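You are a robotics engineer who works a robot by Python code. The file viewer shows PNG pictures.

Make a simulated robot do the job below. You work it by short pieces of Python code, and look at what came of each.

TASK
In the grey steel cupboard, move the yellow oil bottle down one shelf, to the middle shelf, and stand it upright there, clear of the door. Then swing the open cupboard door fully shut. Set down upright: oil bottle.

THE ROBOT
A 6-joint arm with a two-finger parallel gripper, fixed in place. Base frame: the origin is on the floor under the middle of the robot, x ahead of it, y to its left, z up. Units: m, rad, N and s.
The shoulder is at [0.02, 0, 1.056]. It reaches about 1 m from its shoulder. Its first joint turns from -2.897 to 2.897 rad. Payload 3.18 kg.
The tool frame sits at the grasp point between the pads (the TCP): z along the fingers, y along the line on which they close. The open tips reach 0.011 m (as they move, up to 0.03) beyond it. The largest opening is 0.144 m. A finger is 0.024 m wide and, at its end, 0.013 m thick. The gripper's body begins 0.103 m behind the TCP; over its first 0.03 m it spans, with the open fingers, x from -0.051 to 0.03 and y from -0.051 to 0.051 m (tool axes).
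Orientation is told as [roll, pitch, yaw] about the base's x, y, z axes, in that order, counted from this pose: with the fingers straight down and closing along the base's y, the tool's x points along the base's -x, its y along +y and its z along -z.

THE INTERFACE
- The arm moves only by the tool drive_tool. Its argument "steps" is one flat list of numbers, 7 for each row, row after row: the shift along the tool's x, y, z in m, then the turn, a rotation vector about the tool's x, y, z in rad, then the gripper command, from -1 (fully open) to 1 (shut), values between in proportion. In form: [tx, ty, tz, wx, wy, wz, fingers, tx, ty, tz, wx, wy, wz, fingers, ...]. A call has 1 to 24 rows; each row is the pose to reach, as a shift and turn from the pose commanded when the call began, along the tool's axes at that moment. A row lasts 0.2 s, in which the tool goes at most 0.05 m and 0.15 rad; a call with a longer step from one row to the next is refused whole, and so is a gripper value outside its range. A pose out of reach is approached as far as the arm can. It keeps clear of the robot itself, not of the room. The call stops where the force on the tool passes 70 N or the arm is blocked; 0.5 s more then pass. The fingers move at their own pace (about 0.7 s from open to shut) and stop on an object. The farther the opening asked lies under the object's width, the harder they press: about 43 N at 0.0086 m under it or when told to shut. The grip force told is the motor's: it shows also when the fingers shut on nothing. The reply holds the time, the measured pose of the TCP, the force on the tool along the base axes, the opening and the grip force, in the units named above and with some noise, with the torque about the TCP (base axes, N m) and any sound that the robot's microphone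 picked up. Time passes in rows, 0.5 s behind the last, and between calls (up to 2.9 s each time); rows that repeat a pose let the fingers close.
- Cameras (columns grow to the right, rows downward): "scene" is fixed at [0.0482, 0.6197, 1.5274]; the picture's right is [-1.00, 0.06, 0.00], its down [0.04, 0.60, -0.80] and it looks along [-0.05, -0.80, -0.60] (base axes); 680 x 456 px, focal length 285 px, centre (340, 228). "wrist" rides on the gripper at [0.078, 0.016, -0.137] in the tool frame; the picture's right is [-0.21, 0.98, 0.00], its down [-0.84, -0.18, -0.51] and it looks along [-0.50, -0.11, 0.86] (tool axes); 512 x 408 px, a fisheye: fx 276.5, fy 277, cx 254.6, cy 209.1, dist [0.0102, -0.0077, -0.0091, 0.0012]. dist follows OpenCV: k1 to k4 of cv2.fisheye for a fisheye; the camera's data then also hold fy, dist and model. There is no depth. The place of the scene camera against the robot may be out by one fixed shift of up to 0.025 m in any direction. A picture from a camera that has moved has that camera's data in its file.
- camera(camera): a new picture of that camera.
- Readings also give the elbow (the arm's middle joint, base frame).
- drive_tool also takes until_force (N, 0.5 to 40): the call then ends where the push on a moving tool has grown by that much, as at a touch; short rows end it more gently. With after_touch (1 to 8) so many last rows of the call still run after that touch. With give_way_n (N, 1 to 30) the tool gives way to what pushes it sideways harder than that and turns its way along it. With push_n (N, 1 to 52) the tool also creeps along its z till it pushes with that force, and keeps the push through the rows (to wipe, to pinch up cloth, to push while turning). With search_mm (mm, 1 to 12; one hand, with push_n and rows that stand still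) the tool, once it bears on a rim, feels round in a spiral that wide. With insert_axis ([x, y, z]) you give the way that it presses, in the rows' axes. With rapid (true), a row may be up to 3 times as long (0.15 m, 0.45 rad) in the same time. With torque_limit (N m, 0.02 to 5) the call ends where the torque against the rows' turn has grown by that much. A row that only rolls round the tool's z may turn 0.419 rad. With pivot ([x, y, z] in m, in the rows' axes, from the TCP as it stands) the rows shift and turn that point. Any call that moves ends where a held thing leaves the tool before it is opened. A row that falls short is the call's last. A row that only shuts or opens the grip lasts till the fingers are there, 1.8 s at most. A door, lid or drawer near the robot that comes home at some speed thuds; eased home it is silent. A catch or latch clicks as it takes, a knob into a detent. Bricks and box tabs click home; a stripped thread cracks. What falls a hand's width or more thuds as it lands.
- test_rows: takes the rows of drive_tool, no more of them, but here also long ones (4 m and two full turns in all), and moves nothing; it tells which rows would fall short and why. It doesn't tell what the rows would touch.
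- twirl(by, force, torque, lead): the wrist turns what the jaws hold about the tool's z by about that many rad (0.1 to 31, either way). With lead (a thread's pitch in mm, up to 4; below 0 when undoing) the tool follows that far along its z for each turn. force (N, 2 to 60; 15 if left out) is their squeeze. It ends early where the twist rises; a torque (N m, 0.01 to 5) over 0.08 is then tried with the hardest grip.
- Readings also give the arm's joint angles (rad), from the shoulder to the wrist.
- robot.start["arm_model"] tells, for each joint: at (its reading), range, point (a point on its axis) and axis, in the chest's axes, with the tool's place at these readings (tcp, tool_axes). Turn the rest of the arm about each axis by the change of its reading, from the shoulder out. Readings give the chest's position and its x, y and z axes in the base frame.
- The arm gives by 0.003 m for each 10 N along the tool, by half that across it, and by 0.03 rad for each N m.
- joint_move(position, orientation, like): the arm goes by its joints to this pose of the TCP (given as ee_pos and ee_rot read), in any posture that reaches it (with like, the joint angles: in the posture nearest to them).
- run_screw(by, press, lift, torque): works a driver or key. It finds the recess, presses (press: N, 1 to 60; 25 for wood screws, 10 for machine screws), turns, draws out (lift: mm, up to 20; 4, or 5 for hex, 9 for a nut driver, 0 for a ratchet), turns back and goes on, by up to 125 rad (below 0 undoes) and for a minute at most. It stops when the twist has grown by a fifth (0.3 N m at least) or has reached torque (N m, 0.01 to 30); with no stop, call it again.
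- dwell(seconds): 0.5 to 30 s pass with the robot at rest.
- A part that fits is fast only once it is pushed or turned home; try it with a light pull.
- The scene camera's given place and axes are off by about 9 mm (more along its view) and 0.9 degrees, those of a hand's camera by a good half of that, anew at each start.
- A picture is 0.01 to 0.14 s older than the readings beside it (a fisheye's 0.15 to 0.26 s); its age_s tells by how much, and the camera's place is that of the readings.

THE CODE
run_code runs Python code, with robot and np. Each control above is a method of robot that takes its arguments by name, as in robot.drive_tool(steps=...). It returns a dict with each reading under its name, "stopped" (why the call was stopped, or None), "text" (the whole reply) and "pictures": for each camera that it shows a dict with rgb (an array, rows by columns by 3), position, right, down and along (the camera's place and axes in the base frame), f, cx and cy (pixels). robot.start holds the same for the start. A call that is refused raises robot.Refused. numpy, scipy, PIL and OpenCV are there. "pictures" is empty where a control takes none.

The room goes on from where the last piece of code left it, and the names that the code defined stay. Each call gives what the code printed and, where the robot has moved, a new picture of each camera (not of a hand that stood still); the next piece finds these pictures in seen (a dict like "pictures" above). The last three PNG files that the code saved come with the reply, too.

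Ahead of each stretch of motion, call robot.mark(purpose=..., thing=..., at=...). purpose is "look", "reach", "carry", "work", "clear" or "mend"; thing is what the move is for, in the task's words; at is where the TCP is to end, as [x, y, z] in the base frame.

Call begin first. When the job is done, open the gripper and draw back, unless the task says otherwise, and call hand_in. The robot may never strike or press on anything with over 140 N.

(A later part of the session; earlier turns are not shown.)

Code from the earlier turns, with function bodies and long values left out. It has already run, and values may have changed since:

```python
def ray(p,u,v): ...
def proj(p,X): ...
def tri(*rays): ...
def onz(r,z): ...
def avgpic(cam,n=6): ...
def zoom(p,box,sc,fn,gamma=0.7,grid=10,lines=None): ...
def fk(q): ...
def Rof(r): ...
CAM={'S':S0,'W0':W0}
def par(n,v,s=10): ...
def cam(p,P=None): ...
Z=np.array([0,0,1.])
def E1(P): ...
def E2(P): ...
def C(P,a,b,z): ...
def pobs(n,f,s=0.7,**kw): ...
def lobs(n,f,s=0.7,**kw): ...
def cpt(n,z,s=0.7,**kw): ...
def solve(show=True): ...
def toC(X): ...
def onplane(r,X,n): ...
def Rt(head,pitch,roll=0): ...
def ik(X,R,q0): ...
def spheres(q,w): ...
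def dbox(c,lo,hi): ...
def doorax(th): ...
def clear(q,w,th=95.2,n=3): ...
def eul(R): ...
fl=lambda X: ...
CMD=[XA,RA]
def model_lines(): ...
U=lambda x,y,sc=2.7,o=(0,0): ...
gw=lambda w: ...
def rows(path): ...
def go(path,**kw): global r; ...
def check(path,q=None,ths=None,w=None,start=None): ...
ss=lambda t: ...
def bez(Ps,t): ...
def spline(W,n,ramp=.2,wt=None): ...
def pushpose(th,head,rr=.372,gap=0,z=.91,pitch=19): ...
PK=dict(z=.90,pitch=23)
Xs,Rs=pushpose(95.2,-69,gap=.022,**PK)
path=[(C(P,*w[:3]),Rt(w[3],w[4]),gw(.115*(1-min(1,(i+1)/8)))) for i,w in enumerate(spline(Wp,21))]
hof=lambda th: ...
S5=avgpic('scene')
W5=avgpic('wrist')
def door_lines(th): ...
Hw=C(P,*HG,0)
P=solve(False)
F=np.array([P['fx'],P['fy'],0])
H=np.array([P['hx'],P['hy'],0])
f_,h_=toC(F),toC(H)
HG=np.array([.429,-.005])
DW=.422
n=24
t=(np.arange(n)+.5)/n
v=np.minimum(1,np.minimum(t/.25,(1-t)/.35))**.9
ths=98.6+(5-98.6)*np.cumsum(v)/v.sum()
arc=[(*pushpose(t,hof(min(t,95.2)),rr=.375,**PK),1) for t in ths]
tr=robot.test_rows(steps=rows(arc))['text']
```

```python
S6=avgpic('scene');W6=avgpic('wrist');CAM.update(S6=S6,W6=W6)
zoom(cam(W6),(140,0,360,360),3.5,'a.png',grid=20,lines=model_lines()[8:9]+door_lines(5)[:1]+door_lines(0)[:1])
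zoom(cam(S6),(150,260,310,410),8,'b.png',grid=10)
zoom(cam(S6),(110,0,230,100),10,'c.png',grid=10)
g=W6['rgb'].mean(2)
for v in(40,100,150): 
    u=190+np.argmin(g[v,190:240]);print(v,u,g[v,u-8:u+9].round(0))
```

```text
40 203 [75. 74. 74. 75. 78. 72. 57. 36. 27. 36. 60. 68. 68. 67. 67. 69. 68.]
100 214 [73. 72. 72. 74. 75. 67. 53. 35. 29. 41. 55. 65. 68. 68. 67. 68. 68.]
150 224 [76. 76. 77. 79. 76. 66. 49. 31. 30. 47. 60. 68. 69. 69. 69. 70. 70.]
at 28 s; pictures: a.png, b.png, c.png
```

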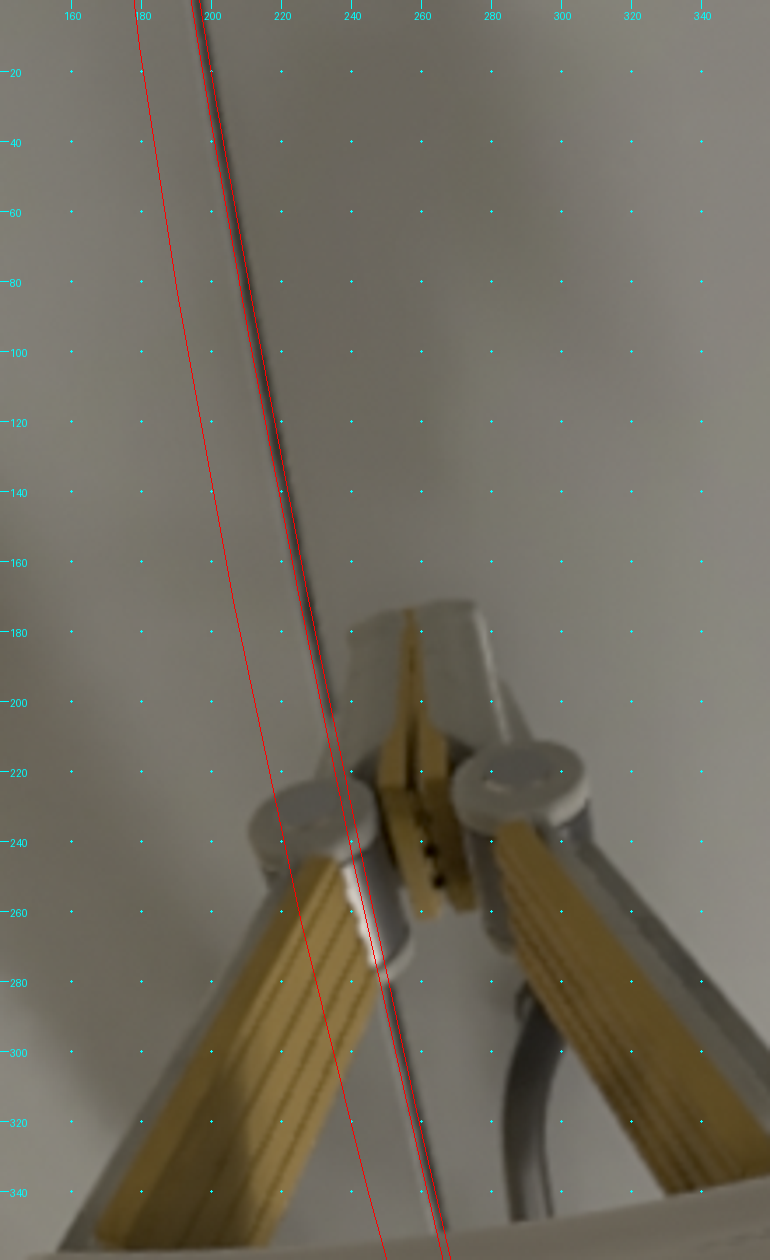

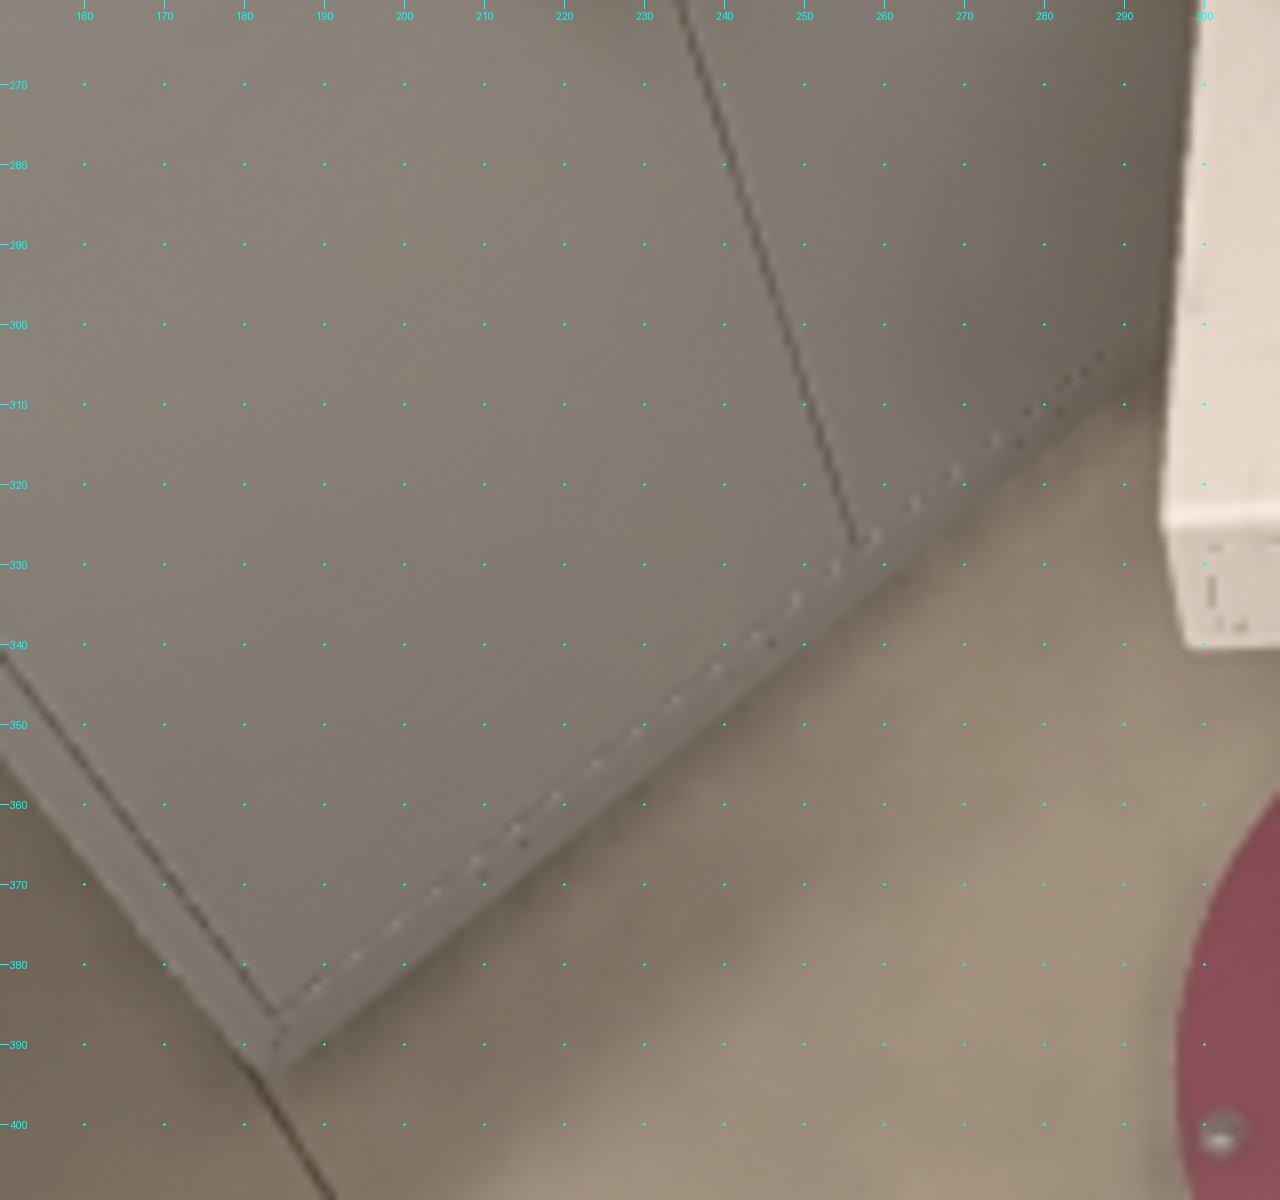

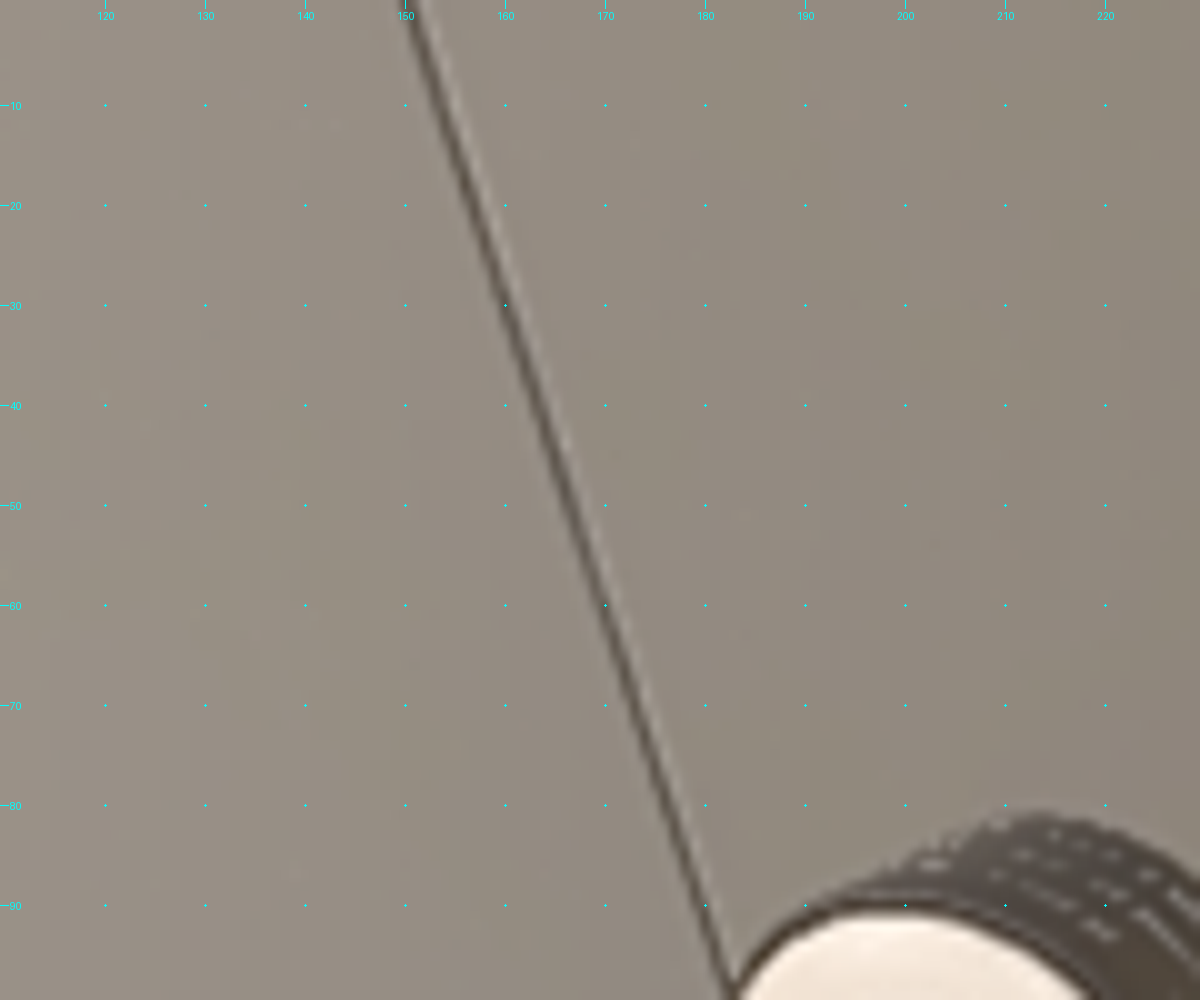

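```python
X0,Q=CMD;XE=C(P,.125,-.18,.925)
path=[(X0+(XE-X0)*t,Q,float(1-2*min(1,(i+1)/5))) for i,t in enumerate(ss(np.linspace(0,1,7)[1:]))]
check(path,ths=[0]*6)
tr=robot.test_rows(steps=rows(path))['text'];print(tr)
if 'every row' in tr:
    robot.mark(purpose='clear',thing='cupboard door',at=fl(XE))
    go(path)
```

```text
0 [ 0.07  -0.082  0.913] step 0.009 0.000 [ 0.08  0.65  2.38  1.08 -1.11 -0.11] True [(0.037, 'door', 'finger'), (0.067, 'handle', 'finger'), (0.072, 'cdoor', 'finger')]
1 [ 0.081 -0.102  0.915] step 0.023 0.000 [ 0.02  0.64  2.4   1.14 -1.12 -0.1 ] True [(0.054, 'door', 'finger'), (0.074, 'handle', 'finger'), (0.094, 'cdoor', 'finger')]
2 [ 0.095 -0.127  0.918] step 0.029 0.000 [-0.07  0.62  2.42  1.22 -1.13 -0.1 ] True [(0.078, 'door', 'finger'), (0.09, 'handle', 'finger'), (0.126, 'cdoor', 'finger')]
3 [ 0.109 -0.153  0.922] step 0.029 0.000 [-0.16  0.61  2.44  1.31 -1.14 -0.1 ] True [(0.103, 'door', 'finger'), (0.115, 'handle', 'finger'), (0.148, 'chandle', 'finger')]
4 [ 0.121 -0.172  0.924] step 0.023 0.000 [-0.23  0.6   2.44  1.38 -1.15 -0.1 ] True [(0.124, 'door', 'finger'), (0.139, 'handle', 'finger'), (0.169, 'chandle', 'finger')]
5 [ 0.125 -0.18   0.925] step 0.009 0.000 [-0.25  0.6   2.44  1.41 -1.15 -0.11] True [(0.132, 'door', 'finger'), (0.146, 'handle', 'finger'), (0.177, 'chandle', 'finger')]
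every row is in reach
t: 30.2
ee_pos: [0.4447, -0.1379, 0.9259]
ee_rot: [0.0, -1.169, -1.107]
wrist_force: [0.5, 0.7, -0.7]
ft_torque: [0.02, -0.03, -0.01]
grip_width: 0.144
finger_force: 0.0
joint angles: [-0.253, 0.593, 0.0, 2.443, 1.405, -1.15, -0.112]
elbow: [0.2635, 0.0626, 1.3592]
joints allow a turn about the tool's z of: [2.967, -2.793]
chest position: [-0.0009, 0.0004, 1.0564]
chest axes: [[1.0, 0.0, 0.0], [0.0, 1.0, 0.0], [0.0, 0.0, 1.0]]
at 30 s; pictures: scene, wrist
```

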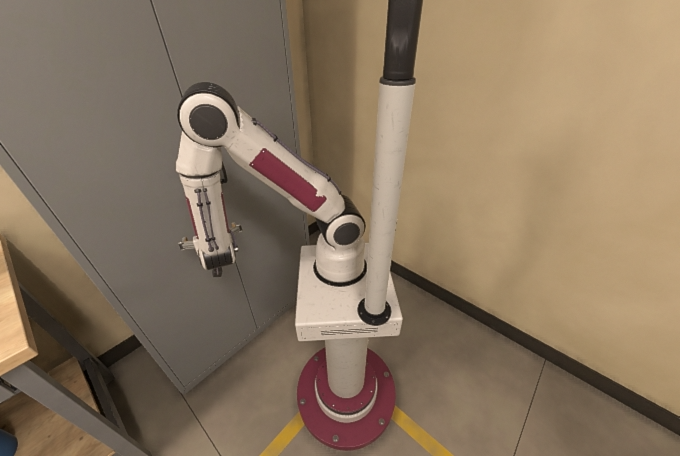

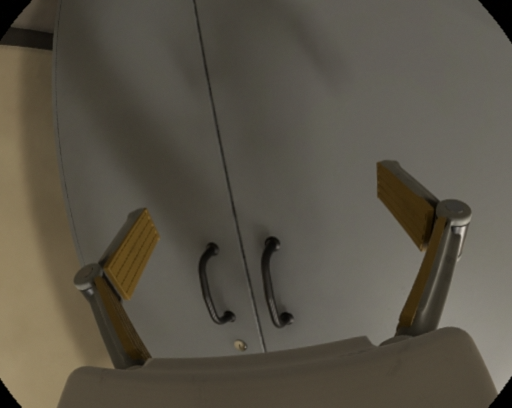

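```python
w=cam(seen['wrist'])
for uv in[(212.5,249),(272.5,244),(229,316),(286,319)]: print(toC(onplane(ray(w,*uv),C(P,0,-.003,0),E2(P))))
```

```text
[-0.0436 -0.003   0.9934]
[ 0.0499 -0.003   0.9936]
[-0.0443 -0.003   1.1043]
[ 0.0487 -0.003   1.1064]
at 30 s; pictures: none, as the robot has not moved
```

Request:
hand_in()

```text
Handed in.
```

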